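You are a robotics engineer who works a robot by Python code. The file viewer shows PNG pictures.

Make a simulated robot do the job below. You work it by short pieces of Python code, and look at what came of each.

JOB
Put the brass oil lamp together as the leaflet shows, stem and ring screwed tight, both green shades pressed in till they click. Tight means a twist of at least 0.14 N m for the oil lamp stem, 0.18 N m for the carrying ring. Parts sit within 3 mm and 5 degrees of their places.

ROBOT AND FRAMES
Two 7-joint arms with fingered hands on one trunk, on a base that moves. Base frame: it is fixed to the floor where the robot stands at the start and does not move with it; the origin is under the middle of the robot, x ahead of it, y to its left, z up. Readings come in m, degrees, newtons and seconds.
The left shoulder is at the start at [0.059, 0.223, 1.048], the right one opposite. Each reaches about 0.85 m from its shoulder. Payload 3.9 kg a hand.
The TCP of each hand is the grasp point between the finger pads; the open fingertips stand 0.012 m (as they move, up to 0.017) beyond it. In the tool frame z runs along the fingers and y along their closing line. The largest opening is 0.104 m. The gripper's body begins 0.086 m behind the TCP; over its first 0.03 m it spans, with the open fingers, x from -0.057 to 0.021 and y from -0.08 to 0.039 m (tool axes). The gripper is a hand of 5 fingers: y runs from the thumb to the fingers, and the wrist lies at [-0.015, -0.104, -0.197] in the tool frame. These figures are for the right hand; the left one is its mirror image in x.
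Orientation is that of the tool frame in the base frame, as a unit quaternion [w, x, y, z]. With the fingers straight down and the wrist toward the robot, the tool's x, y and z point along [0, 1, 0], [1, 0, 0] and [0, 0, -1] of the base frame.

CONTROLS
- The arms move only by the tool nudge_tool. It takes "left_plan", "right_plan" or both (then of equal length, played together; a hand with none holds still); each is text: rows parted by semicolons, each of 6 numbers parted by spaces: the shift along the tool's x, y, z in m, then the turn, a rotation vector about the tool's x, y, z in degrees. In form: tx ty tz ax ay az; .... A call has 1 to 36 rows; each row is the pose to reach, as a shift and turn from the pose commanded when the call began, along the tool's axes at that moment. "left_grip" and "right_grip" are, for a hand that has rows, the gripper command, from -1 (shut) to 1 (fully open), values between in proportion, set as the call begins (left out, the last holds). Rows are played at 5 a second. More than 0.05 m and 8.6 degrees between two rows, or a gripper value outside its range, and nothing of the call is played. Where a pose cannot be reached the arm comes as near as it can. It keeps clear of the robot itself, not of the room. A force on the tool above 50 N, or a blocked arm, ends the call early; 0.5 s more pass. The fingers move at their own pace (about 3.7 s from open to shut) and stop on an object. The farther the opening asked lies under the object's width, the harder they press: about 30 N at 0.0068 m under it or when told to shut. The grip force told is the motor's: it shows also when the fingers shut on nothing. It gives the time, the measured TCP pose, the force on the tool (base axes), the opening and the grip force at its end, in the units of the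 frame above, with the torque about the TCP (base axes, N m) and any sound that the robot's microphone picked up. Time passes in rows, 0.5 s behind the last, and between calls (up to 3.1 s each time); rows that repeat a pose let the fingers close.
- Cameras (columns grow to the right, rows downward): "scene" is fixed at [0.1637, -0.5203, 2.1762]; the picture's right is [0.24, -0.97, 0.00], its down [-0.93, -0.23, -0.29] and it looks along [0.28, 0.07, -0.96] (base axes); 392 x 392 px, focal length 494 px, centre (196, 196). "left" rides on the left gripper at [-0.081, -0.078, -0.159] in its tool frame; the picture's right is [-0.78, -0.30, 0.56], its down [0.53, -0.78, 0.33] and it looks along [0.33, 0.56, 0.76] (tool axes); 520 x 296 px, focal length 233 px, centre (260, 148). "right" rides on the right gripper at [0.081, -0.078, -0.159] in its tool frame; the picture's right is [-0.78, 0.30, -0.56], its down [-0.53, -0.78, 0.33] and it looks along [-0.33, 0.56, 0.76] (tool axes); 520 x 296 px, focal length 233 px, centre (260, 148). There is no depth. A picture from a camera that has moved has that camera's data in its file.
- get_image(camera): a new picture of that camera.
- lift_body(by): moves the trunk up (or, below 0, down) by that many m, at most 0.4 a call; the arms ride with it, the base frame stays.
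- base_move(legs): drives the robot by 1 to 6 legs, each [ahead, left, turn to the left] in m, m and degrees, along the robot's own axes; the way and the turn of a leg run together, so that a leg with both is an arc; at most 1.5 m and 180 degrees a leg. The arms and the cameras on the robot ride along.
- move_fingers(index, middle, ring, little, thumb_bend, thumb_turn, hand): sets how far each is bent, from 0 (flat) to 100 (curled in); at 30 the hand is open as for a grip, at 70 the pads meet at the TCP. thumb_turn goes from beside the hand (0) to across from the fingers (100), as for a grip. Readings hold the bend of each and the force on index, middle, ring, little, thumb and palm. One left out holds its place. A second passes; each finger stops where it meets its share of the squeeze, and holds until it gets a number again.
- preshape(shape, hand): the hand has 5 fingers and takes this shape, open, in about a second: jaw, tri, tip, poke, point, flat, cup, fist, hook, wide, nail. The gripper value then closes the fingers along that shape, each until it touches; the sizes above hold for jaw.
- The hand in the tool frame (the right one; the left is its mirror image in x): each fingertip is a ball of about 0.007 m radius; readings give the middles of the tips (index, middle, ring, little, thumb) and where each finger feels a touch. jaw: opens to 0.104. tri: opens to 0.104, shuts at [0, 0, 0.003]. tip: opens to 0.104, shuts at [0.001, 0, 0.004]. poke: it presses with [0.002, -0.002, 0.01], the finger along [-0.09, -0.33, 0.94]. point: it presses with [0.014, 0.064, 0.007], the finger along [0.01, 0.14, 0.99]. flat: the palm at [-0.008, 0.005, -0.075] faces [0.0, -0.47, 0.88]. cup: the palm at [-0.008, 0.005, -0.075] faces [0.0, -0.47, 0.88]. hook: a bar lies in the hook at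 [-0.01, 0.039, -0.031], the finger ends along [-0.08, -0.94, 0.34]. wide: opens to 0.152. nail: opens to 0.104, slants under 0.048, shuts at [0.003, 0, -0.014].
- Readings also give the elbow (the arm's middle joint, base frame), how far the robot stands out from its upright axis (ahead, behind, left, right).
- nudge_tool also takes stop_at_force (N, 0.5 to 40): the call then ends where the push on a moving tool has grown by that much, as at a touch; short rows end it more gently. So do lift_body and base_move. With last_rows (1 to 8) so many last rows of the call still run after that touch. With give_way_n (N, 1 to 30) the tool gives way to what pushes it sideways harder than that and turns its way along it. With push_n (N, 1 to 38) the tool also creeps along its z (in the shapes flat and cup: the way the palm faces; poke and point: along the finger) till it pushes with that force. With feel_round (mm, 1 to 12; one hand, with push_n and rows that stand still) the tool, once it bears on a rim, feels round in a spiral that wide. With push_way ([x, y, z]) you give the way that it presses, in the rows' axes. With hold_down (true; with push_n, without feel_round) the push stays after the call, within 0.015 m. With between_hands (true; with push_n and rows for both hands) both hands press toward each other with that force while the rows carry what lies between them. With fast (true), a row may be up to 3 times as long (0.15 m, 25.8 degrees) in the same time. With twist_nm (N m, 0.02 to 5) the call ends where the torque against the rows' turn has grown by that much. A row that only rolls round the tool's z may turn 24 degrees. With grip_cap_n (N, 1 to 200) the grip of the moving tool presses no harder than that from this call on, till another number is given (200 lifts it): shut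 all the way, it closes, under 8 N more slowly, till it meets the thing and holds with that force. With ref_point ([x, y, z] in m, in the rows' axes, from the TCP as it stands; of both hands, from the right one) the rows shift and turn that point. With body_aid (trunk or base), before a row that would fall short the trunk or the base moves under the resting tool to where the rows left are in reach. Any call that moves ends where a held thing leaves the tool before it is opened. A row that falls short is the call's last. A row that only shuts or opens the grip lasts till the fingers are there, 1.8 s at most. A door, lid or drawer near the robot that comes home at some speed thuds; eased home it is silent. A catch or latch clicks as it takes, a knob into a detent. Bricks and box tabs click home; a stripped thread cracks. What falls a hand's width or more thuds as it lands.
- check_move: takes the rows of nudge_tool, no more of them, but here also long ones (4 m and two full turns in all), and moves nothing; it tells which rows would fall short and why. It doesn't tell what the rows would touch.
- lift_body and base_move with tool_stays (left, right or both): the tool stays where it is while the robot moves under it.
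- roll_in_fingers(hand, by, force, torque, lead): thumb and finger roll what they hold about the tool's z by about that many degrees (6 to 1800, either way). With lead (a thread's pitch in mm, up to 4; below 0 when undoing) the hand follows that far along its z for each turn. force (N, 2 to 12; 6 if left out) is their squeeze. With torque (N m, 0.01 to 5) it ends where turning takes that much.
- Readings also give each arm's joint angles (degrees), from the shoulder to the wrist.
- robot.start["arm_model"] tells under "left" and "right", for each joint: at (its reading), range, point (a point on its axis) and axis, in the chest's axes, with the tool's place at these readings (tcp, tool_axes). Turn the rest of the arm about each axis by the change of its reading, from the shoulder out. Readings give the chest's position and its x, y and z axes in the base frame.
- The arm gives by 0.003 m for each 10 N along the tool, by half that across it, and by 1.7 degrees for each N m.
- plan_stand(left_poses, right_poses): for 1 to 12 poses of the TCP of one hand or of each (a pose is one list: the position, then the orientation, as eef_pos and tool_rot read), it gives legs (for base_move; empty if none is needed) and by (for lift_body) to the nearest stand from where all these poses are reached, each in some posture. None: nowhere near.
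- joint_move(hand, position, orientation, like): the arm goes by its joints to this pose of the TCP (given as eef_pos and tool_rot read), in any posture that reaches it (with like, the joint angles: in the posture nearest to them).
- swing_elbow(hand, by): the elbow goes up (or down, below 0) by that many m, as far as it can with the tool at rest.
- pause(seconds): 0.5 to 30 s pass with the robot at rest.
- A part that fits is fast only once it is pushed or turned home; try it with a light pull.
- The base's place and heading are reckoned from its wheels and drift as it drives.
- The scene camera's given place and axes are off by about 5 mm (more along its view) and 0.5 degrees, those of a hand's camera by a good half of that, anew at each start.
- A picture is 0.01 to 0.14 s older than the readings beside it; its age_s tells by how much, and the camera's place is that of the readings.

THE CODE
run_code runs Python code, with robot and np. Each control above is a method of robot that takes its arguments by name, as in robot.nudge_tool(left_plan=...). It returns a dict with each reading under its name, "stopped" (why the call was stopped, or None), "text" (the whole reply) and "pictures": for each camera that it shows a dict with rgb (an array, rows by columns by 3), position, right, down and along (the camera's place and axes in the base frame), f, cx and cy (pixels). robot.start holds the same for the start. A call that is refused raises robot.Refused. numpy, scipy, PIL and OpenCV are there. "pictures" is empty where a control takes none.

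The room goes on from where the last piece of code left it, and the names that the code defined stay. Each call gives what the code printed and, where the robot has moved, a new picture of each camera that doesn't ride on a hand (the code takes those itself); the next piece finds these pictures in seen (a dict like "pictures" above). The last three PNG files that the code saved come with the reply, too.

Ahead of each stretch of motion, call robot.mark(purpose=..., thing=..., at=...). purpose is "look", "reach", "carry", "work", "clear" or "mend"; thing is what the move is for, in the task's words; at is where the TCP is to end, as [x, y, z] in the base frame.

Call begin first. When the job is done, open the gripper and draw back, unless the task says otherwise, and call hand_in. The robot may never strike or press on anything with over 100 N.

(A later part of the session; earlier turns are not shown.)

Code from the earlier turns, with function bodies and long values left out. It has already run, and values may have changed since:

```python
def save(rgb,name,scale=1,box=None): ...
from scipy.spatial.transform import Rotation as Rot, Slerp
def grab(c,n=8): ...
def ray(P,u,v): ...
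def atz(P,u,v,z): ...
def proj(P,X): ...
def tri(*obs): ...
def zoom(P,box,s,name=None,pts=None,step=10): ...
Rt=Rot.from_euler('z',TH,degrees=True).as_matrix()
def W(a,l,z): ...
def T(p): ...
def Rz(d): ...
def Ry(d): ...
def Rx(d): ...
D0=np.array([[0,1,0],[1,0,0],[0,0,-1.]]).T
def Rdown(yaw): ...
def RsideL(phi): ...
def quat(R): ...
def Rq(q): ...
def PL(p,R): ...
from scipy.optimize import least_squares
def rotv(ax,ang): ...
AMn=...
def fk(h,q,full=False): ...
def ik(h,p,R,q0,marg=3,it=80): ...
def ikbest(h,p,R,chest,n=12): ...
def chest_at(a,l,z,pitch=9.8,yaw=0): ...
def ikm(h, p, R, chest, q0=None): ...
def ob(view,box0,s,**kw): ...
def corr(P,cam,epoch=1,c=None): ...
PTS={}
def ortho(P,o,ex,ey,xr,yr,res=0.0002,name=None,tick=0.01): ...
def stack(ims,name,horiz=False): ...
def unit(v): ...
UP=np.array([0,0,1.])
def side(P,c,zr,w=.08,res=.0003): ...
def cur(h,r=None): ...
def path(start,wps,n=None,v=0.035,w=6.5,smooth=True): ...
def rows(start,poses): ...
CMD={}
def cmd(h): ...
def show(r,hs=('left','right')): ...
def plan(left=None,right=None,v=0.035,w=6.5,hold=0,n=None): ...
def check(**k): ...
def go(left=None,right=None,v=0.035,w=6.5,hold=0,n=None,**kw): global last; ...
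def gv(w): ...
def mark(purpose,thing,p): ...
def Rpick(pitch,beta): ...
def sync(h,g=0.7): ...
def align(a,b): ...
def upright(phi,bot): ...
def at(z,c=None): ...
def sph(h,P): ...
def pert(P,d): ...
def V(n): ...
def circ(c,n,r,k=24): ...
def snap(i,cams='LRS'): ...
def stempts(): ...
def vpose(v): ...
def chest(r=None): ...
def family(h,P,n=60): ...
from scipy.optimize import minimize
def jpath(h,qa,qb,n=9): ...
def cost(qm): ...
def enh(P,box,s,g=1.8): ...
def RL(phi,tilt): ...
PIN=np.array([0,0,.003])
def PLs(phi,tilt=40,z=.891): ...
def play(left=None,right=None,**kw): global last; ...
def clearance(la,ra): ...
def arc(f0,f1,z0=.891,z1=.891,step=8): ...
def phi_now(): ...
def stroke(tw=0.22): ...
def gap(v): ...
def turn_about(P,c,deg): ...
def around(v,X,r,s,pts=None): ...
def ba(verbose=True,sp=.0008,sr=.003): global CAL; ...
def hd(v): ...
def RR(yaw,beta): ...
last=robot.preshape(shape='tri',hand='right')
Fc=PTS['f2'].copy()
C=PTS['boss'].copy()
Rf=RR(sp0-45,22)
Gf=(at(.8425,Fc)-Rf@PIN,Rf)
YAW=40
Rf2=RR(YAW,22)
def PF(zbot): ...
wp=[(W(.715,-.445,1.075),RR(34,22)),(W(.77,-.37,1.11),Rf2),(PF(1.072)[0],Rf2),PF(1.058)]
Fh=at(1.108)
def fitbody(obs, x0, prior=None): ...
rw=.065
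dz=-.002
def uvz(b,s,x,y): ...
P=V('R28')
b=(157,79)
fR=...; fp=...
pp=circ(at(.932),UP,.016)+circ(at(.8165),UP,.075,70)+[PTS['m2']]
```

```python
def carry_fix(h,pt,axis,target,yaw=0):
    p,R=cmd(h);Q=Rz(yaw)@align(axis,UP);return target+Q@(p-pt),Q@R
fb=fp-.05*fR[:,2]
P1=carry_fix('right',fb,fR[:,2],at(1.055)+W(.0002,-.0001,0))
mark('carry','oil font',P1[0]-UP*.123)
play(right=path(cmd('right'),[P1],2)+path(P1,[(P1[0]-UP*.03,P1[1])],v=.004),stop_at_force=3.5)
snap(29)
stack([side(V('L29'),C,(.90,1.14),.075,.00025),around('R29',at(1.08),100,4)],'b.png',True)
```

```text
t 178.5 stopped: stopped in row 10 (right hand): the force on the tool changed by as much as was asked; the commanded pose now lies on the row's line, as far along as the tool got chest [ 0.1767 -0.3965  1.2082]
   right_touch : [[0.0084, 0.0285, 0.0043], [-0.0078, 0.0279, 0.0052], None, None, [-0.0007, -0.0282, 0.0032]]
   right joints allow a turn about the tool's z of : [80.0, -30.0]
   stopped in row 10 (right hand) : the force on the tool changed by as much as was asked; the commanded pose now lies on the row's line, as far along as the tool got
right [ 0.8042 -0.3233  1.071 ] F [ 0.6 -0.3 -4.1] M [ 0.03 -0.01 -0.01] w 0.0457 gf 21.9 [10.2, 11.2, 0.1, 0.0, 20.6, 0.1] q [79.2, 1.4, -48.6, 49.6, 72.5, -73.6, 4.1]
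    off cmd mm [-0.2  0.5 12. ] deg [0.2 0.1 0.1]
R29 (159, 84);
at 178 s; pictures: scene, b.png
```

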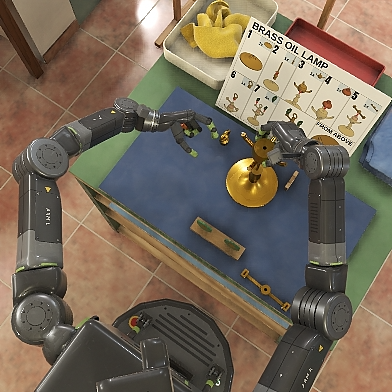

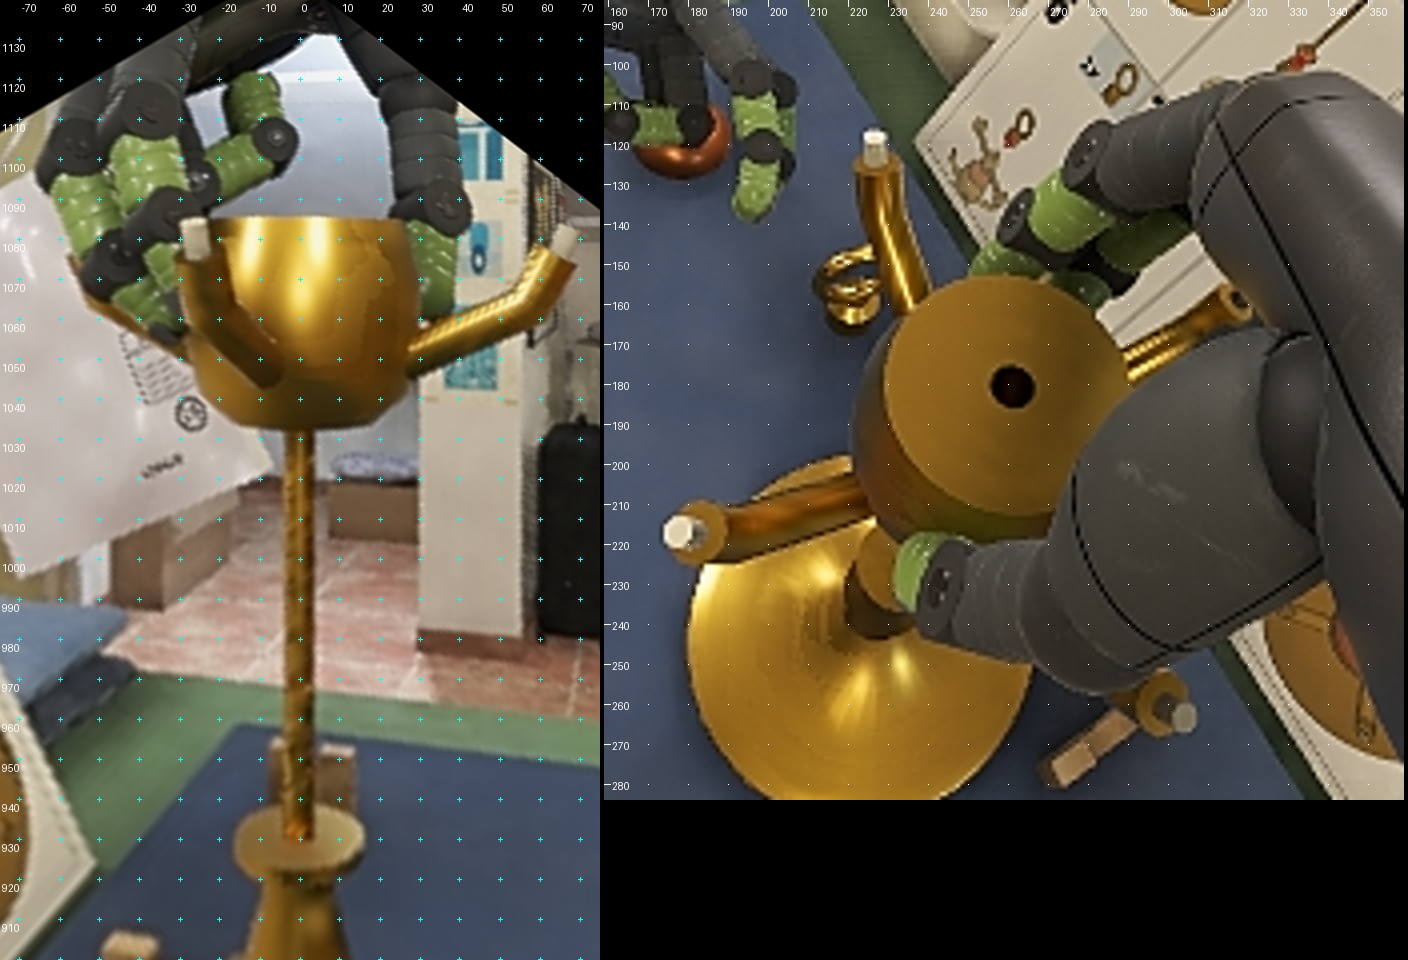

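```python
p,R=cmd('right')
play(right=path((p,R),[(p-UP*.098,R)],v=.005)+[(p-UP*d,R) for d in (.1,.102,.104,.106,.107,.107)],stop_at_force=6)
snap(30)
stack([side(V('L30'),C,(.88,1.12),.075,.00025),around('R30',at(.98),100,4)],'b.png',True)
```

```text
t 184.5 stopped: stopped in row 27 (right hand): the force on the tool changed by as much as was asked; the commanded pose now lies on the row's line, as far along as the tool got chest [ 0.1768 -0.3967  1.2082]
   right_touch : [[0.0081, 0.0281, 0.0036], [-0.0062, 0.0291, 0.0051], None, None, [-0.0001, -0.0277, 0.003]]
   right joints allow a turn about the tool's z of : [80.0, -20.0]
   stopped in row 27 (right hand) : the force on the tool changed by as much as was asked; the commanded pose now lies on the row's line, as far along as the tool got
right [ 0.8042 -0.3243  0.9662] F [ 1.6 -0.8 -1.1] M [-0.03 -0.   -0.01] w 0.0457 gf 22.5 [11.3, 12.7, 0.0, 0.1, 21.1, 0.0] q [69.4, 1.2, -49.6, 48.3, 69.6, -65.7, -1.5]
    off cmd mm [-0.1 -1.   2.2] deg [-0.1  0.   0. ]
R30 (161, 83);
at 185 s; pictures: scene, b.png
```

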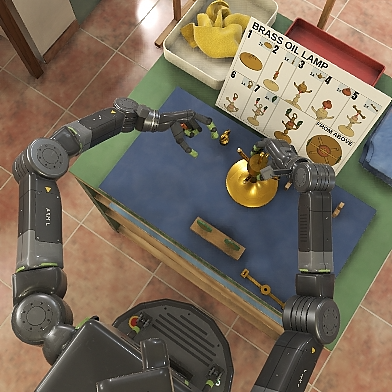

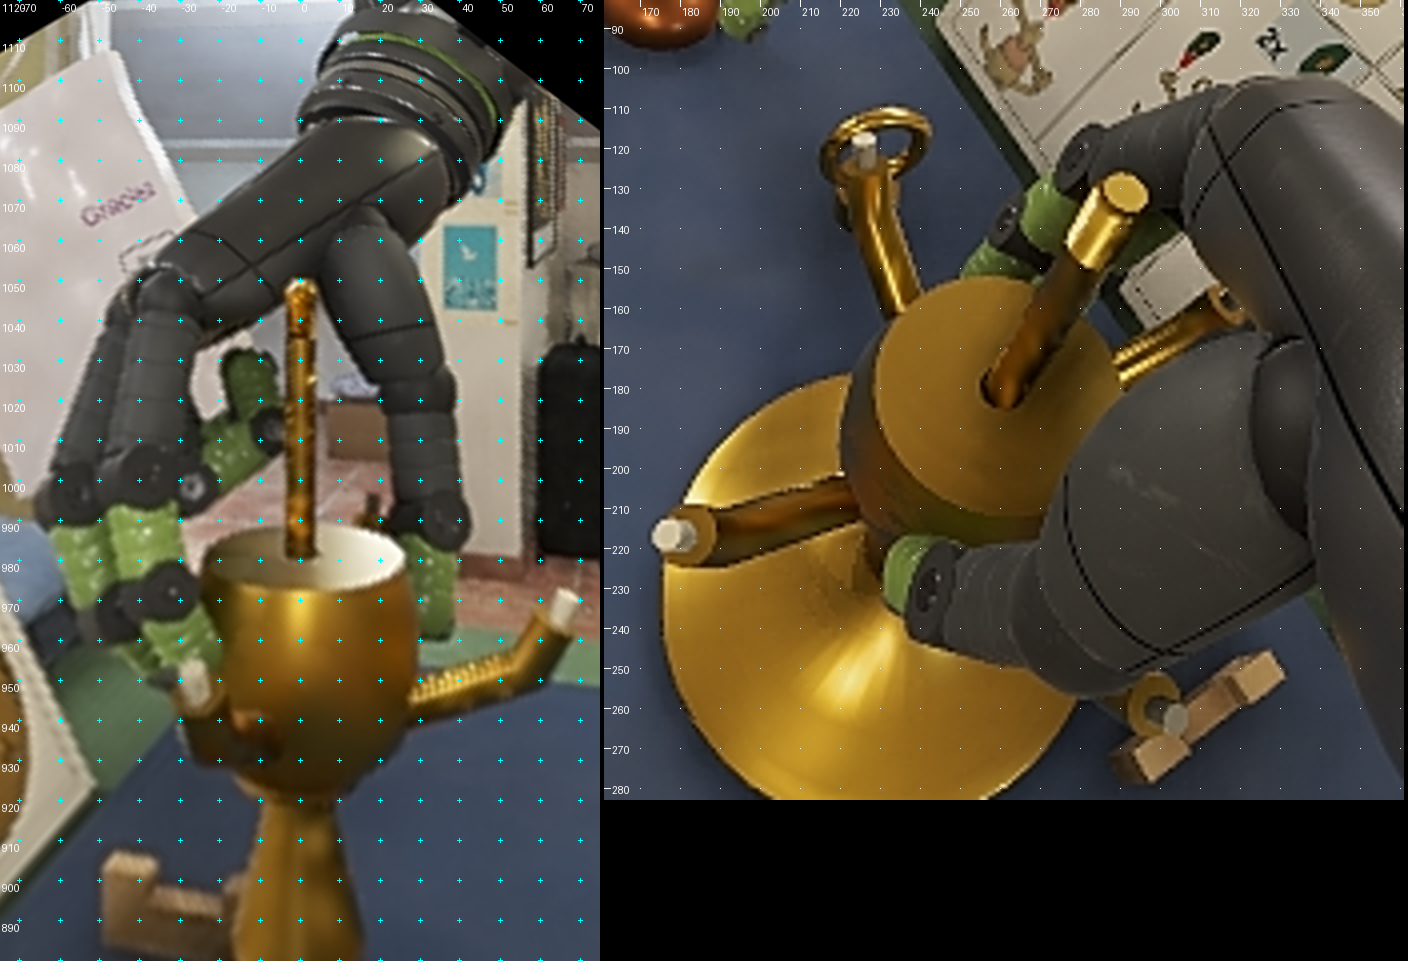

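```python
Lc=PTS['lid'].copy()
Rl=RL(-135,82)
Gl=(at(.8415,Lc)-Rl@PIN,Rl)
check(left=[(Gl[0]+UP*.06,Rl),Gl,(Gl[0]+UP*.15,Rl),(at(1.09),Rl)],v=.05,w=8)
cp,cR=chest();q0=np.array(last['left_joint angles'])
for seed in ([70,45,-70,60,90,-45,-30],[85,45,-110,60,130,-30,-30],[55,35,-35,60,60,-60,-10]):
    q1,e=ik('left',cR.T@(Gl[0]+UP*.07-cp),cR.T@Rl,seed);print(q1.round(),e)
    for p,R in jpath('left',q0,q1,7): print(T(p),T(R[:,2]).round(2),T(R[:,1]).round(2))
```

```text
[20] every row is in reach
left fingertips at the last pose, as now bent (base frame): [[0.645, -0.627, 1.088], [0.661, -0.62, 1.085], [0.665, -0.57, 1.142], [0.676, -0.564, 1.147], [0.622, -0.555, 1.087]]
[ 76.  33. -67.  25. 107. -70. -59.] 9.631743897823628e-05
[ 0.7811 -0.169   0.9454] [-0.16 -0.91 -0.37] [ 0.98 -0.18  0.01]
[ 0.8929 -0.1267  0.9739] [ 0.32 -0.75 -0.57] [0.91 0.07 0.42]
[ 0.9578 -0.0547  0.9858] [ 0.58 -0.4  -0.71] [0.81 0.16 0.57]
[0.9665 0.0083 0.9676] [ 0.51 -0.07 -0.86] [0.86 0.15 0.49]
[0.9333 0.0284 0.9326] [ 0.23  0.06 -0.97] [0.97 0.03 0.23]
[0.8828 0.0015 0.9087] [-0.02  0.03 -1.  ] [ 0.96 -0.28 -0.02]
[ 0.8345 -0.0516  0.9144] [-0.1  -0.1  -0.99] [ 0.71 -0.71  0.  ]
[ 83.  34. -99.  25. 136. -65. -63.] 9.895896557784275e-05
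[ 0.7811 -0.169   0.9454] [-0.16 -0.91 -0.37] [ 0.98 -0.18  0.01]
[ 0.8872 -0.1139  0.9607] [ 0.31 -0.75 -0.58] [0.92 0.09 0.38]
[ 0.9448 -0.0349  0.9587] [ 0.54 -0.38 -0.75] [0.84 0.19 0.51]
[0.947  0.027  0.9344] [ 0.44 -0.07 -0.9 ] [0.89 0.17 0.42]
[0.9126 0.041  0.9042] [ 0.16  0.05 -0.99] [0.99 0.04 0.16]
[0.8689 0.0072 0.8928] [-0.06  0.03 -1.  ] [ 0.96 -0.28 -0.07]
[ 0.8345 -0.0516  0.9144] [-0.1  -0.1  -0.99] [ 0.71 -0.71  0.  ]
[ 71.  29. -36.  25.  79. -77. -59.] 3.097061855282432e-05
[ 0.7811 -0.169   0.9454] [-0.16 -0.91 -0.37] [ 0.98 -0.18  0.01]
[ 0.9    -0.1423  0.9896] [ 0.33 -0.75 -0.57] [0.89 0.04 0.46]
[ 0.9726 -0.0764  1.0194] [ 0.62 -0.39 -0.68] [0.76 0.13 0.63]
[ 0.9866 -0.0085  1.0096] [ 0.57 -0.05 -0.82] [0.82 0.12 0.57]
[0.9531 0.021  0.9687] [ 0.3   0.09 -0.95] [0.95 0.03 0.3 ]
[0.8954 0.0004 0.9284] [ 0.02  0.05 -1.  ] [ 0.96 -0.27  0.01]
[ 0.8346 -0.0516  0.9144] [-0.1  -0.1  -0.99] [ 0.71 -0.71 -0.  ]
at 185 s; pictures: scene
```

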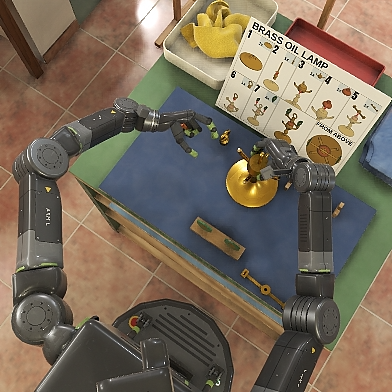

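```python
def chk(h,wps): return robot.check_move(**{h+'_plan':rows(cmd(h),wps)})['text'].split('\n')[0][:260]
Rl=RL(-95,84);Gl=(at(.8415,Lc)-Rl@PIN,Rl)
tail=[(Gl[0]+UP*.06,Rl),Gl,(Gl[0]+UP*.15,Rl),(at(1.09),RL(-130,84))]+[(at(1.09),Rdown(y)) for y in (-20,0,20,40,0,-40,-60,-80,-100,-120)]
print(chk('left',tail))
for f,t in ((-80,45),(-65,40)):
    print(f,t,chk('left',[(W(.80,-.11,.935),RL(f,t))]+tail))
```

```text
left hand would fall short: row 1, 3, 4, 5, 6, 7, 8, 9, 10, 14 (row 1: joint 3, 7 at its end (1 is at the shoulder); short by 0.003 m and 2.0 degrees; no clear posture reaches the last pose from here; it does with the base 0.1 m ahead and 0.0 to the left; it d
-80 45 left hand would fall short: row 2, 4, 5, 6, 7, 8, 9, 10, 11, 15 (row 2: joint 3, 7 at its end (1 is at the shoulder); short by 0.003 m and 3.0 degrees; no clear posture reaches the last pose from here; it does with the base 0.1 m ahead and 0.0 to the left; it 
-65 40 left hand would fall short: row 2, 4, 5, 6, 7, 8, 9, 10, 11, 15 (row 2: joint 3, 7 at its end (1 is at the shoulder); short by 0.014 m and 12.0 degrees; no clear posture reaches the last pose from here; it does with the base 0.1 m ahead and 0.0 to the left; it
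at 185 s; pictures: scene
```

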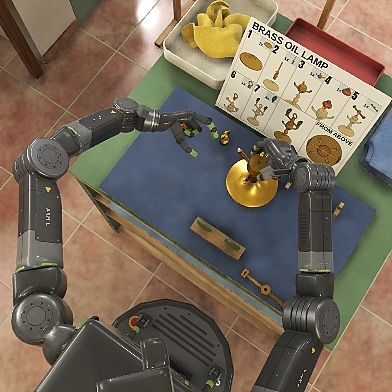

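```python
goal=(Gl[0]+UP*.06,Rl)
def cost(qm):
    P=jpath('left',q0,qm,7);ps=np.array([x[0] for x in P])
    c=np.linalg.norm(np.diff(ps,axis=0),axis=1).sum()+.1*sum(Rot.from_matrix(a[1].T@b[1]).magnitude() for a,b in zip(P,P[1:]))
    c+=np.linalg.norm(ps[-1]-goal[0])+.1*Rot.from_matrix(P[-1][1].T@goal[1]).magnitude()
    return c+200*(np.clip(.945-ps[:,2],0,1)**2).sum()
m=AMn['left'];bd=[(a+12,b-12) for a,b in m['rng']];bd[5]=(-100,-22);bd[1]=(0,62)
s=minimize(cost,[55,50,-85,95,20,-25,110],bounds=bd,method='L-BFGS-B',options=dict(eps=.2,maxiter=80));qm=s.x;print(qm.round(),s.fun)
for P in jpath('left',q0,qm):
    A,r=sph('left',P);print(T(P[0]),T(P[1][:,2]).round(2),T(P[1][:,1]).round(2),'low',(A[:,2]-r).min().round(3))
```

```text
[  84.   60. -101.   91.   45.  -22.   80.] 0.32472171818546214
[ 0.7811 -0.169   0.9454] [-0.16 -0.91 -0.37] [ 0.98 -0.18  0.01] low 0.895
[ 0.7982 -0.1687  0.9442] [-0.04 -0.9  -0.43] [ 0.99 -0.09  0.08] low 0.899
[ 0.8124 -0.1659  0.9436] [ 0.06 -0.87 -0.48] [ 0.99 -0.01  0.14] low 0.903
[ 0.823  -0.1609  0.9434] [ 0.15 -0.82 -0.54] [0.98 0.06 0.19] low 0.907
[ 0.8296 -0.1541  0.9434] [ 0.23 -0.76 -0.61] [0.97 0.11 0.22] low 0.911
[ 0.8316 -0.1462  0.9436] [ 0.28 -0.69 -0.67] [0.96 0.15 0.24] low 0.915
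[ 0.829  -0.1373  0.9441] [ 0.3  -0.6  -0.74] [0.95 0.17 0.25] low 0.919
[ 0.8216 -0.1279  0.9451] [ 0.3  -0.51 -0.81] [0.95 0.17 0.25] low 0.923
[ 0.8094 -0.118   0.9468] [ 0.28 -0.41 -0.87] [0.96 0.17 0.24] low 0.927
at 185 s; pictures: none, as the robot has not moved
```

```python
def jmove(h,q):
    global last
    cp,cR=chest();p,R=fk(h,q);p=cp+cR@p;R=Rot.from_matrix(cR@R).as_matrix()
    last=robot.joint_move(hand=h,position=[float(x) for x in p],orientation=quat(R),like=[float(x) for x in q]);CMD[h]=(p,R);show(last,[h])
p,R=cmd('right')
RW=(W(.785,-.50,1.0),Rt@Rz(52)@Ry(-18)@Rx(10)@D0)
mark('clear','oil font',RW[0])
play(right=[(p,R)]*4+path((p,R),[(p-R[:,2]*.05,R),(W(.83,-.41,1.025),R),RW],v=.028),right_grip=gv(.074))
mark('reach','copper lid',Gl[0])
jmove('left',qm)
go(left=[(Gl[0]+UP*.07+W(-.005,-.01,0),Rl),(Gl[0]+UP*.035,Rl)],left_grip=gv(.04))
sync('left',.4);sync('right',.5);snap(31)
stack([zoom(V('L31'),(0,0,520,296),2,pts=[at(.982),at(1.05)]+list(PTS.values()),step=20),zoom(V('R31'),(0,0,520,296),2,pts=[at(.982),at(1.05)]+list(PTS.values()),step=20)],'a.png')
around('L31',Lc,40,9,circ(Lc,UP,.0115)+circ(at(.813,Lc),UP,.025)+[Lc]).save('b.png')
```

```text
t 188.8 stopped: None chest [ 0.1752 -0.3975  1.2094]
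   right joints allow a turn about the tool's z of : [180.0, -60.0]
right [ 0.7836 -0.5009  0.9998] F [0.1 0.5 0.1] M [ 0.01 -0.01 -0.03] w 0.076 gf 0.0 [0.1, 0.0, 0.0, 0.1, 0.1, 0.0] q [55.5, 28.3, -36.6, 77.8, 81.5, -65.1, -25.1]
    off cmd mm [-1.4 -0.9 -0.2] deg [ 0.1 -0.2 -0.2]
t 191.2 stopped: None chest [ 0.1749 -0.3975  1.2092]
left [ 0.8083 -0.1175  0.9489] F [ 0.2  0.6 -0.9] M [-0.01 -0.04 -0.01] w 0.0602 gf 0.0 [0.0, 0.1, 0.0, 0.1, 0.0, 0.1] q [81.1, 60.0, -97.5, 90.7, 47.5, -22.5, 76.1]
    off cmd mm [0.3 1.1 0. ] deg [-0.3  0.2 -0. ]
t 193.2 stopped: None chest [ 0.1748 -0.3986  1.2071]
   left joints allow a turn about the tool's z of : [0.0, 0.0]
left [ 0.8348 -0.053   0.8787] F [ 0.3 -0.1 -0.5] M [0.   0.   0.02] w 0.0398 gf 0.0 [0.0, 0.0, 0.1, 0.1, 0.0, 0.1] q [86.7, 46.4, -109.6, 62.4, 95.6, -31.4, 14.0]
    off cmd mm [ 0.5 -1.5 -0.8] deg [-0.1  0.3 -0.1]
L31 (235, 161);
at 193 s; pictures: scene, a.png, b.png
```

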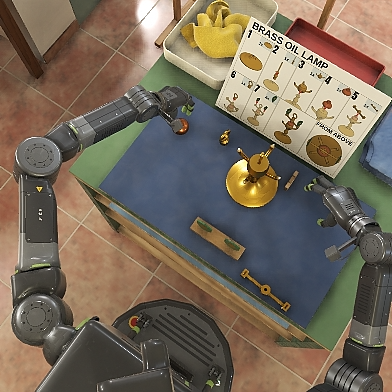

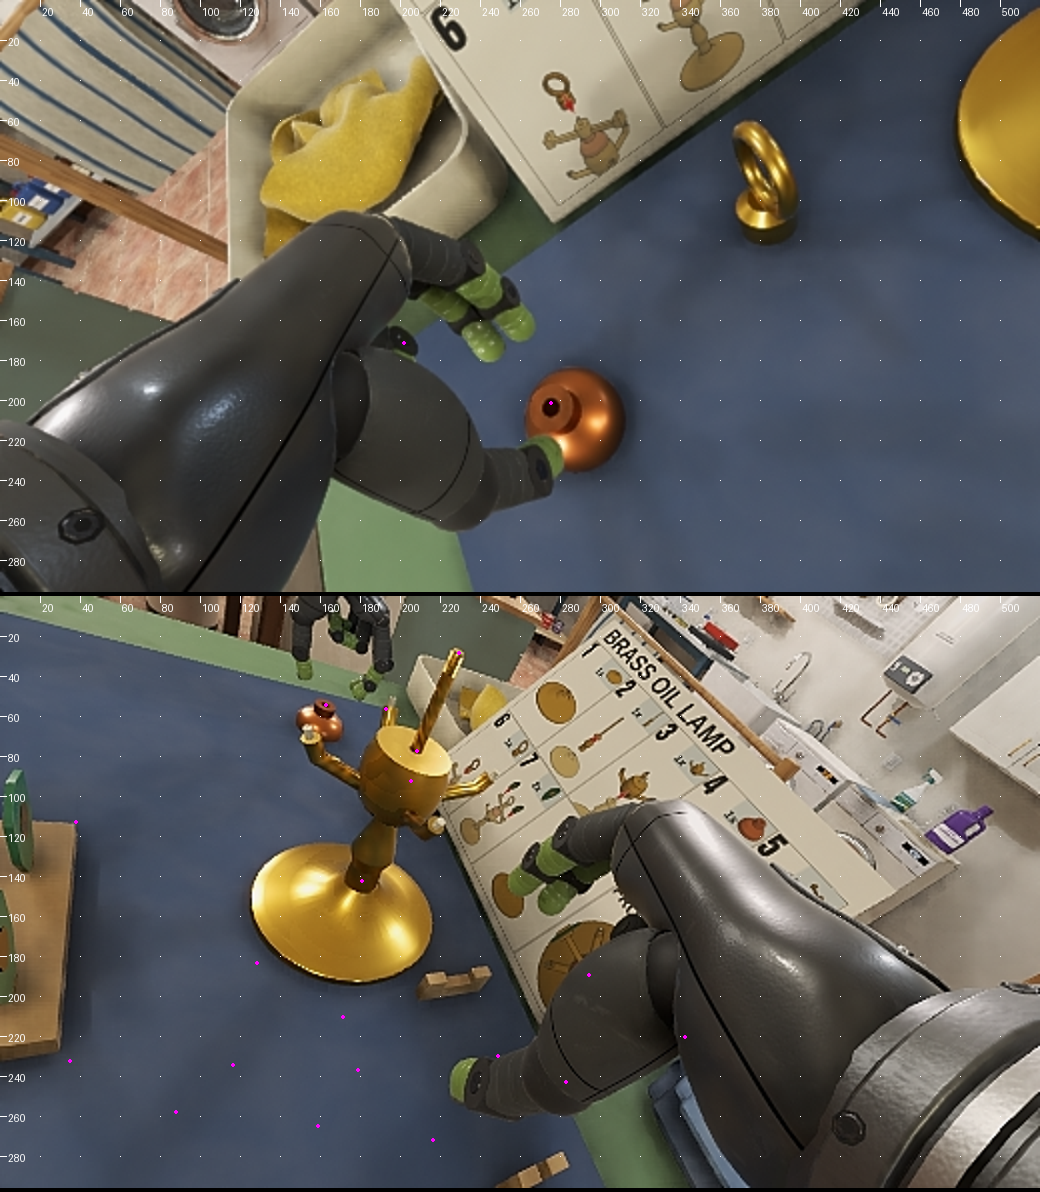

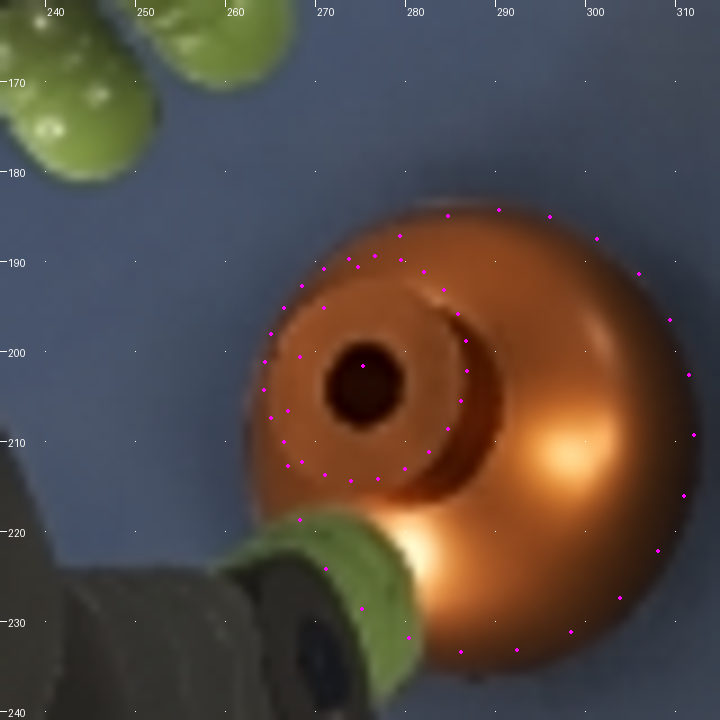

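```python
ob('L31',(235,161),9,lid=(364,384));ob('R31',(0,-298),2,lid=(326,705))
ba(['lid','boss'])
Lc=PTS['lid'].copy()
Gl=(at(.8425,Lc)-Rl@PIN,Rl)
mark('reach','copper lid',Gl[0])
go(left=[Gl],v=.015,left_grip=gv(.032));sync('left',.4)
snap(32,'LR')
stack([around('L32',Lc,45,7,circ(Lc,UP,.0115)+[Lc]),side(V('R32'),Lc,(.79,.91),.06,.0002)],'a.png',True)
```

```text
boss [ 0.8058 -0.3244  0.8525] [1.  0.7 1. ] [('L2', 0.4), ('L6', 0.2), ('R2', 0.4), ('R6', 0.2)]
lid [ 0.8338 -0.0512  0.8451] [1.  0.9 1.3] [('L0', 0.2), ('L13', 0.6), ('L31', 0.1), ('R0', 0.7), ('R10', 0.1), ('R11', 0.0), ('R31', 0.0), ('S0', 0.3)]
cal [ 0.0033 -0.0018  0.0043  0.0007  0.0018 -0.0007 -0.0002  0.0009 -0.0013 -0.0079 -0.0026  0.0002] sd [0.8 0.8 1.1 1.8 2.1 2.1 1.1 1.1 1.1 2.2 2.2 2. ] cost 38.2
t 194.3 stopped: None chest [ 0.1748 -0.3985  1.2069]
   left joints allow a turn about the tool's z of : [0.0, 0.0]
left [ 0.8329 -0.0502  0.8453] F [-1.1  0.3 -0.1] M [ 0.03  0.01 -0.01] w 0.0301 gf 0.0 [0.1, 0.0, 0.0, 0.0, 0.0, 0.0] q [82.3, 44.9, -108.4, 59.2, 95.7, -28.3, 12.3]
    off cmd mm [-0.9  0.7 -0.2] deg [0.2 0.1 0. ]
L32 (214, 148);
at 194 s; pictures: scene, a.png
```

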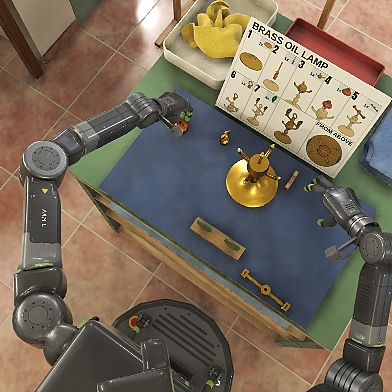

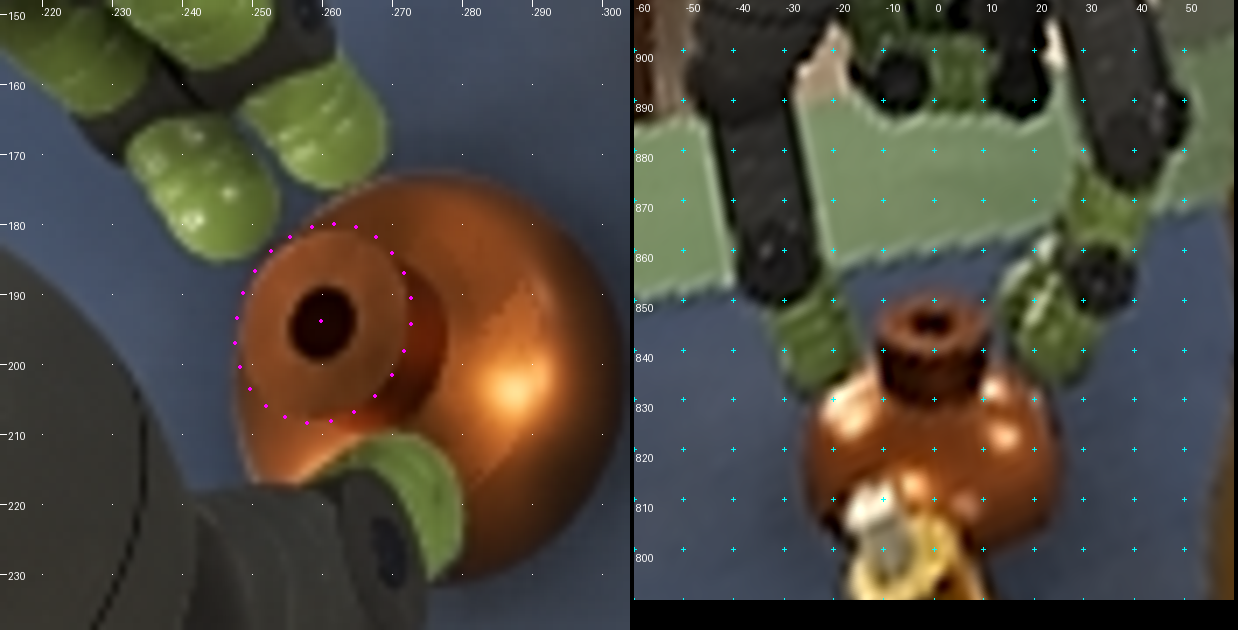

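```python
P=cmd('left')
play(left=[(P[0]-UP*.0005,P[1])]*5,left_grip=-1,grip_cap_n=12)
if last['left_gripper_width']>.010:
    mark('carry','copper lid',at(1.09))
    go(left=[(P[0]+UP*.05,P[1])],v=.02)
snap(33,'LR')
stack([around('L33',Lc+UP*.05,45,7,circ(Lc+UP*.05,UP,.0115)),side(V('R33'),Lc,(.83,.95),.06,.0002)],'a.png',True)
```

```text
t 196.2 stopped: None chest [ 0.1745 -0.3985  1.2069]
   left_mean force : [-0.62, 0.46, 0.96]
   left_touch : [[-0.0061, 0.0098, 0.0037], [0.0053, 0.0093, 0.0071], None, None, [-0.0009, -0.0098, 0.0033]]
   right_mean force : [0.13, -0.18, 0.04]
   left joints allow a turn about the tool's z of : [0.0, 0.0]
left [ 0.8325 -0.0489  0.8449] F [-0.3  0.6  0.7] M [0.03 0.   0.03] w 0.0147 gf 12.6 [4.7, 6.3, 0.1, 0.0, 10.7, 0.0] q [82.2, 45.0, -108.4, 59.1, 95.7, -28.3, 12.2]
    off cmd mm [-0.9  1.7 -0. ] deg [0.1 0.  0. ]
t 197.5 stopped: None chest [ 0.1747 -0.3985  1.2073]
   left_touch : [[-0.0078, 0.0104, 0.0035], [0.0053, 0.0087, 0.0066], None, None, [-0.0014, -0.0093, 0.0031]]
   left joints allow a turn about the tool's z of : [0.0, -100.0]
left [ 0.8323 -0.0505  0.8931] F [ 0.7  0.1 -0.5] M [0.01 0.01 0.04] w 0.0153 gf 12.2 [6.0, 5.9, 0.0, 0.0, 10.4, 0.0] q [88.6, 47.6, -109.5, 64.1, 94.4, -32.8, 15.2]
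    off cmd mm [-1.2  0.1 -2.3] deg [0.1 0.  0. ]
L33 (214, 148);
at 198 s; pictures: scene, a.png
```

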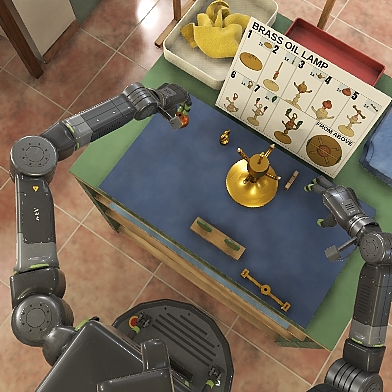

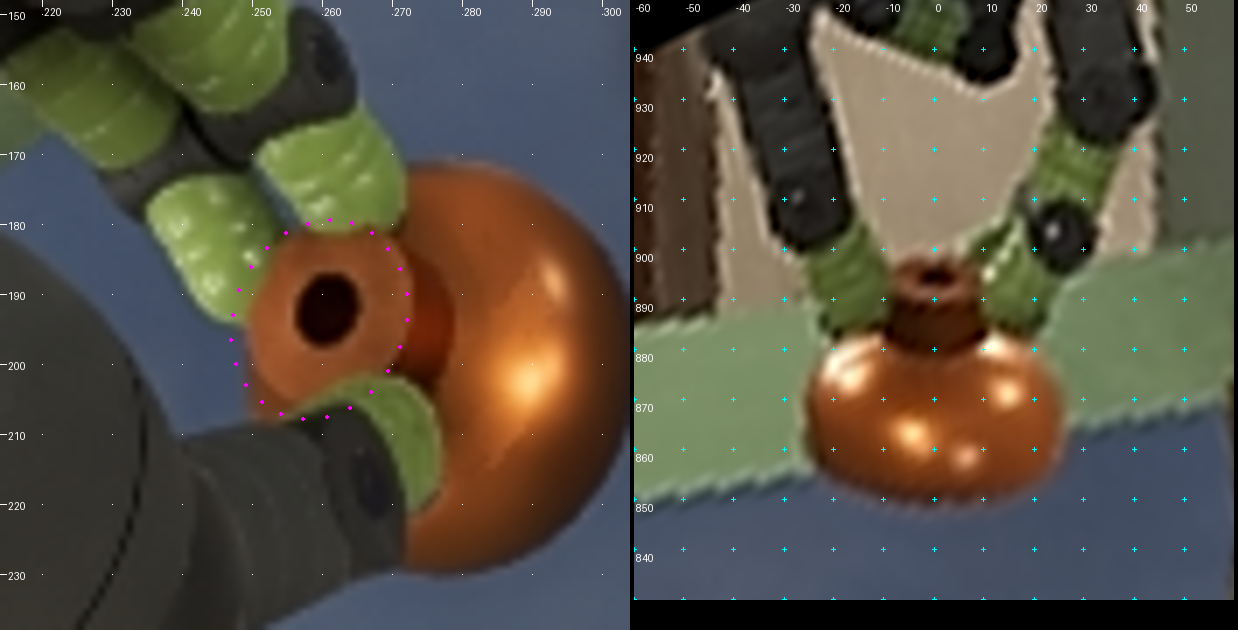

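```python
Rl2=RL(-140,84)
def PLid(zbot): return at(zbot+.030)-Rl2@np.array([-.0008,.0008,.003]),Rl2
wp=[(W(.82,-.17,1.06),RL(-118,84)),(W(.808,-.29,1.105),RL(-137,84)),PLid(1.058)]
check(left=wp+[PLid(.982)])
go(left=wp);sync('left',.4);snap(34)
stack([around('L34',at(1.07),80,6,circ(at(.9815),UP,.0245)+circ(at(.8165),UP,.075,60)),side(V('R34'),C,(.97,1.10),.04,.00014)],'a.png',True)
```

```text
[14] every row is in reach
left fingertips at the last pose, as now bent (base frame): [[0.634, -0.604, 1.012], [0.65, -0.598, 1.011], [0.667, -0.573, 1.077], [0.679, -0.569, 1.082], [0.632, -0.574, 1.012]]
t 200.9 stopped: None chest [ 0.1755 -0.3987  1.2089]
   left_touch : [[-0.0073, 0.0097, 0.0027], [0.005, 0.0087, 0.0063], None, None, [-0.0015, -0.0097, 0.0028]]
   left joints allow a turn about the tool's z of : [40.0, -130.0]
left [ 0.8074 -0.3241  1.0909] F [ 1.7 -0.1 -1.1] M [ 0.03 -0.02  0.02] w 0.0153 gf 12.8 [5.9, 5.8, 0.0, 0.0, 10.4, 0.0] q [101.8, 26.4, -95.0, 64.2, 112.3, -58.5, -13.1]
    off cmd mm [ 1.5 -0.8  0. ] deg [-0.1 -0.4  0.3]
L34 (192, 118);
at 201 s; pictures: scene, a.png
```

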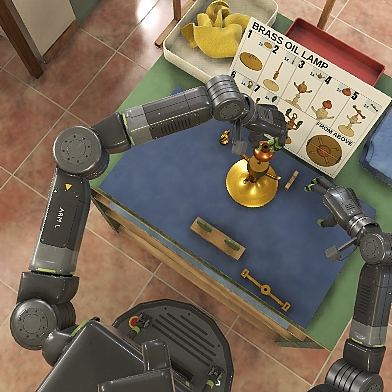

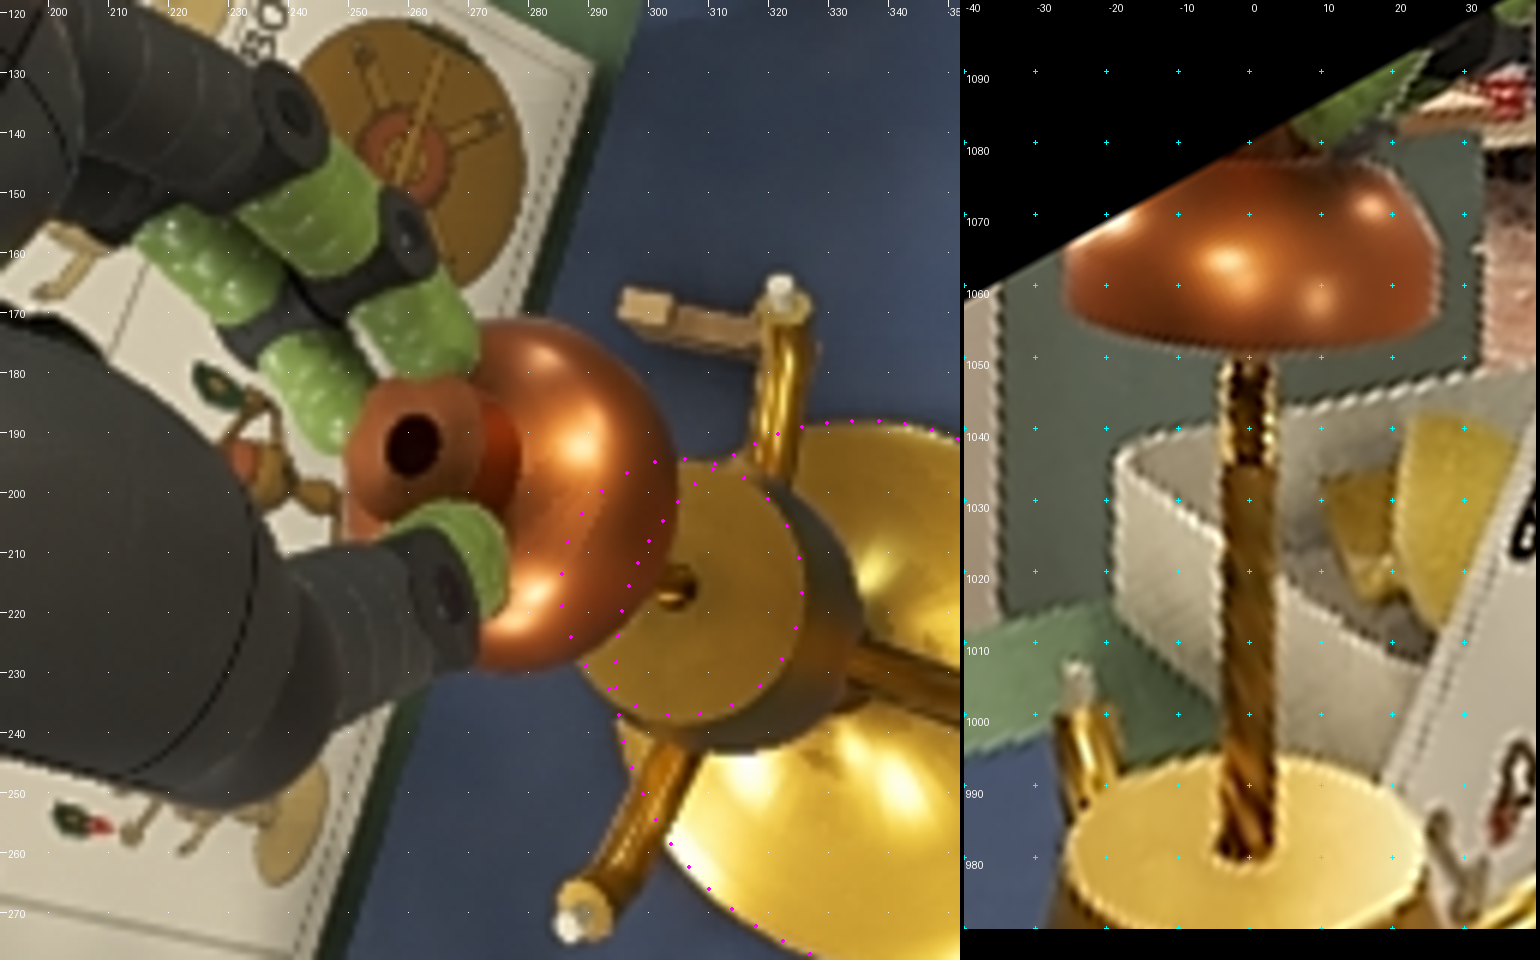

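```python
def fitcirc(P,uvs,z):
    X=np.array([atz(P,*uv,z) for uv in uvs]);s=least_squares(lambda x:np.linalg.norm(X[:,:2]-x[:2],axis=1)-x[2],np.r_[X[:,:2].mean(0),.02]);return np.r_[s.x[:2],z],s.x[2]
P=V('L34');b=(192,118);exL=unit(np.cross(C-P['position'],UP));exR=unit(np.cross(C-V('R34')['position'],UP));print(T(exL),T(exR))
c1,r1=fitcirc(P,[uvz(b,6,*x) for x in [(515,319),(600,343),(660,412),(678,490),(655,585),(590,655),(515,675)]],1.059)
print(T(c1-C),r1,(c1-C)@exL,'hole',(atz(P,*uvz(b,6,413,445),1.0905)-C)@exL,'rod base',(atz(P,*uvz(b,6,674,587),.9815)-C)@exL)
side(P,C,(.93,1.12),.04,.0002).save('a.png')
```

```text
[-0.1637 -0.9865  0.    ] [ 0.8674 -0.4976  0.    ]
[ 0.0017 -0.0011  0.2065] 0.027354346273074363 0.0007851518678329009 hole 0.0006472044212284881 rod base -0.0009780132694847583
at 201 s; pictures: a.png
```

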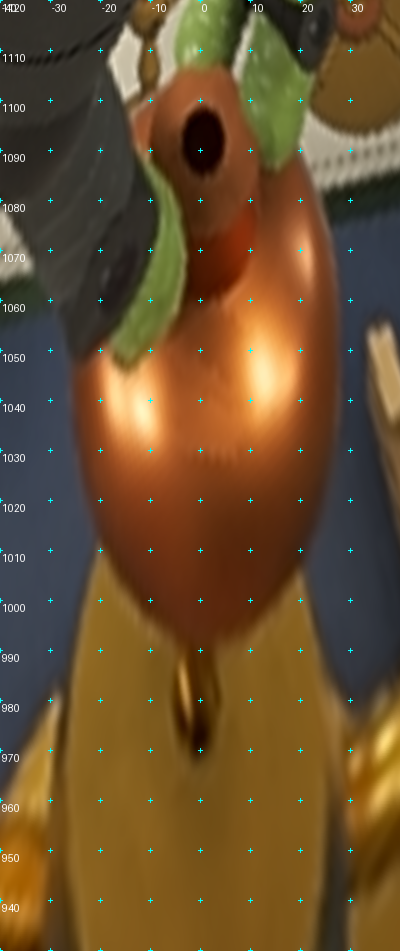

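```python
def solve2(e1,d1,e2,d2): return np.r_[np.linalg.solve([e1[:2],e2[:2]],[d1,d2]),0]
d=solve2(exL,.0013,exR,.0005);print(T(d))
p,R=cmd('left');p1=p-d-UP*.004
mark('carry','copper lid',p1-UP*.072)
play(left=[(p1,R)]+path((p1,R),[(p1-UP*.066,R)],v=.005)+[(p1-UP*x,R) for x in (.068,.070,.072,.074,.075,.075)],stop_at_force=5)
snap(35)
stack([around('L35',at(1.0),80,5),side(V('R35'),C,(.93,1.09),.05,.0002)],'a.png',True)
```

```text
[-0.0002 -0.0013  0.    ]
t 203.1 stopped: stopped in row 8 (left hand): the force on the tool changed by as much as was asked; the commanded pose now lies on the row's line, as far along as the tool got chest [ 0.1755 -0.3986  1.2089]
   left_touch : [[-0.0077, 0.01, 0.0036], [0.0047, 0.0085, 0.0061], None, None, [-0.001, -0.0101, 0.0029]]
   left joints allow a turn about the tool's z of : [40.0, -130.0]
   stopped in row 8 (left hand) : the force on the tool changed by as much as was asked; the commanded pose now lies on the row's line, as far along as the tool got
left [ 0.8068 -0.3213  1.068 ] F [ 0.6 -0.6  1. ] M [ 0.01 -0.02  0.01] w 0.0155 gf 11.8 [6.0, 6.5, 0.0, 0.1, 10.8, 0.0] q [99.3, 27.1, -94.7, 65.4, 110.7, -56.7, -13.2]
    off cmd mm [ 0.1  1.  56.1] deg [-0.  -0.2  0.2]
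L35 (211, 127);
at 203 s; pictures: scene, a.png
```

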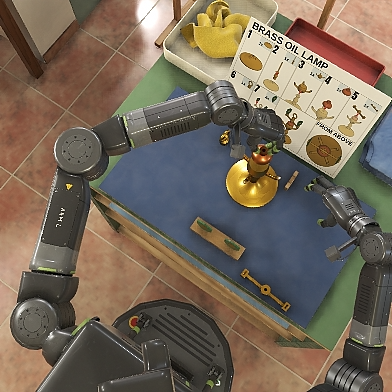

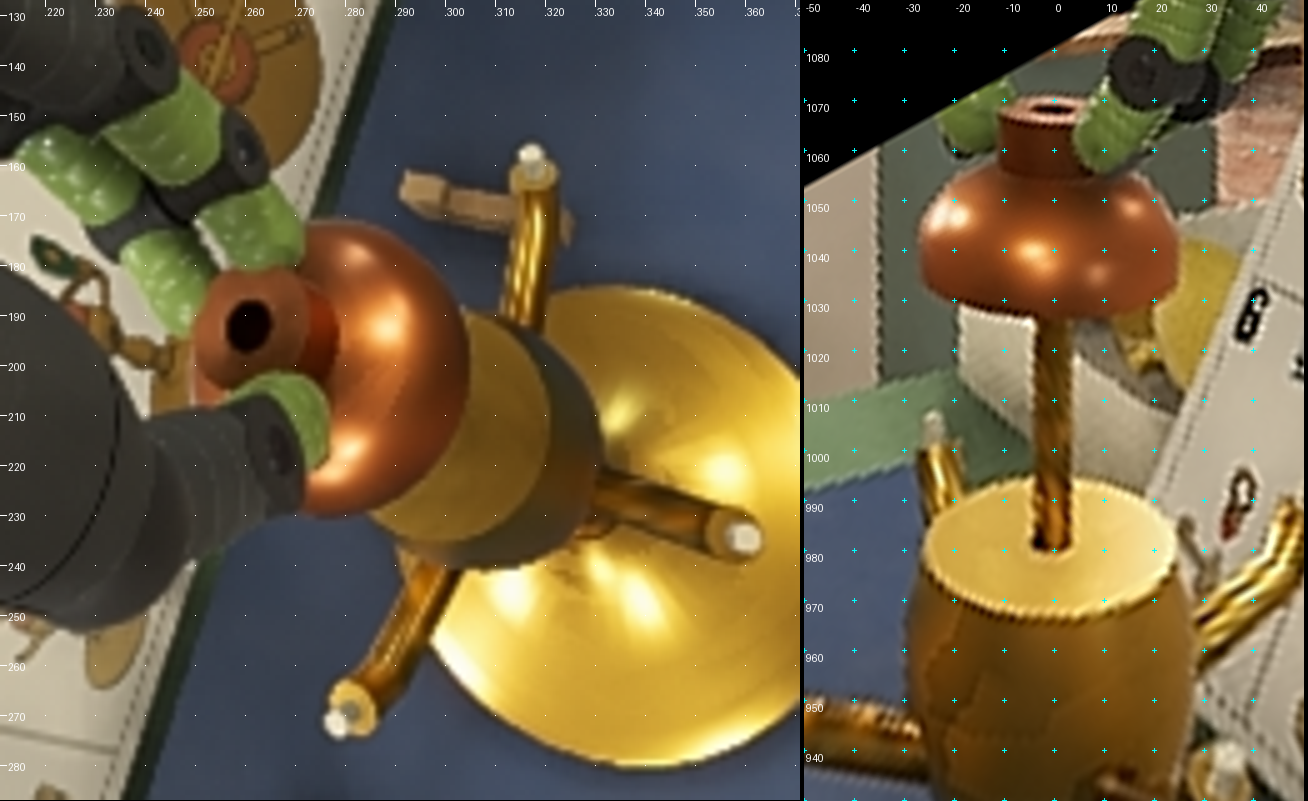

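```python
p,R=cmd('left');p1=p+W(0,-.0003,0)
play(left=path((p,R),[(p1-UP*.047,R)],v=.005)+[(p1-UP*x,R) for x in (.049,.051,.053,.055,.056,.056)],stop_at_force=5)
snap(36)
stack([around('L36',at(1.0),90,5),side(V('R36'),C,(.93,1.09),.05,.0002)],'a.png',True)
```

```text
t 204.2 stopped: stopped in row 3 (left hand): the force on the tool changed by as much as was asked; the commanded pose now lies on the row's line, as far along as the tool got chest [ 0.1755 -0.3986  1.2089]
   left_touch : [[-0.0069, 0.01, 0.003], [0.0052, 0.0097, 0.0063], None, None, [-0.0014, -0.0098, 0.0035]]
   left joints allow a turn about the tool's z of : [40.0, -130.0]
   stopped in row 3 (left hand) : the force on the tool changed by as much as was asked; the commanded pose now lies on the row's line, as far along as the tool got
left [ 0.807  -0.3217  1.0678] F [-0.2 -0.8  1.8] M [0.01 0.   0.01] w 0.0156 gf 12.1 [6.2, 6.9, 0.0, 0.0, 11.0, 0.0] q [99.1, 27.1, -94.3, 65.3, 110.3, -56.9, -13.1]
    off cmd mm [ 0.2 -0.  55.8] deg [0. 0. 0.]
L36 (201, 118);
at 204 s; pictures: scene, a.png
```

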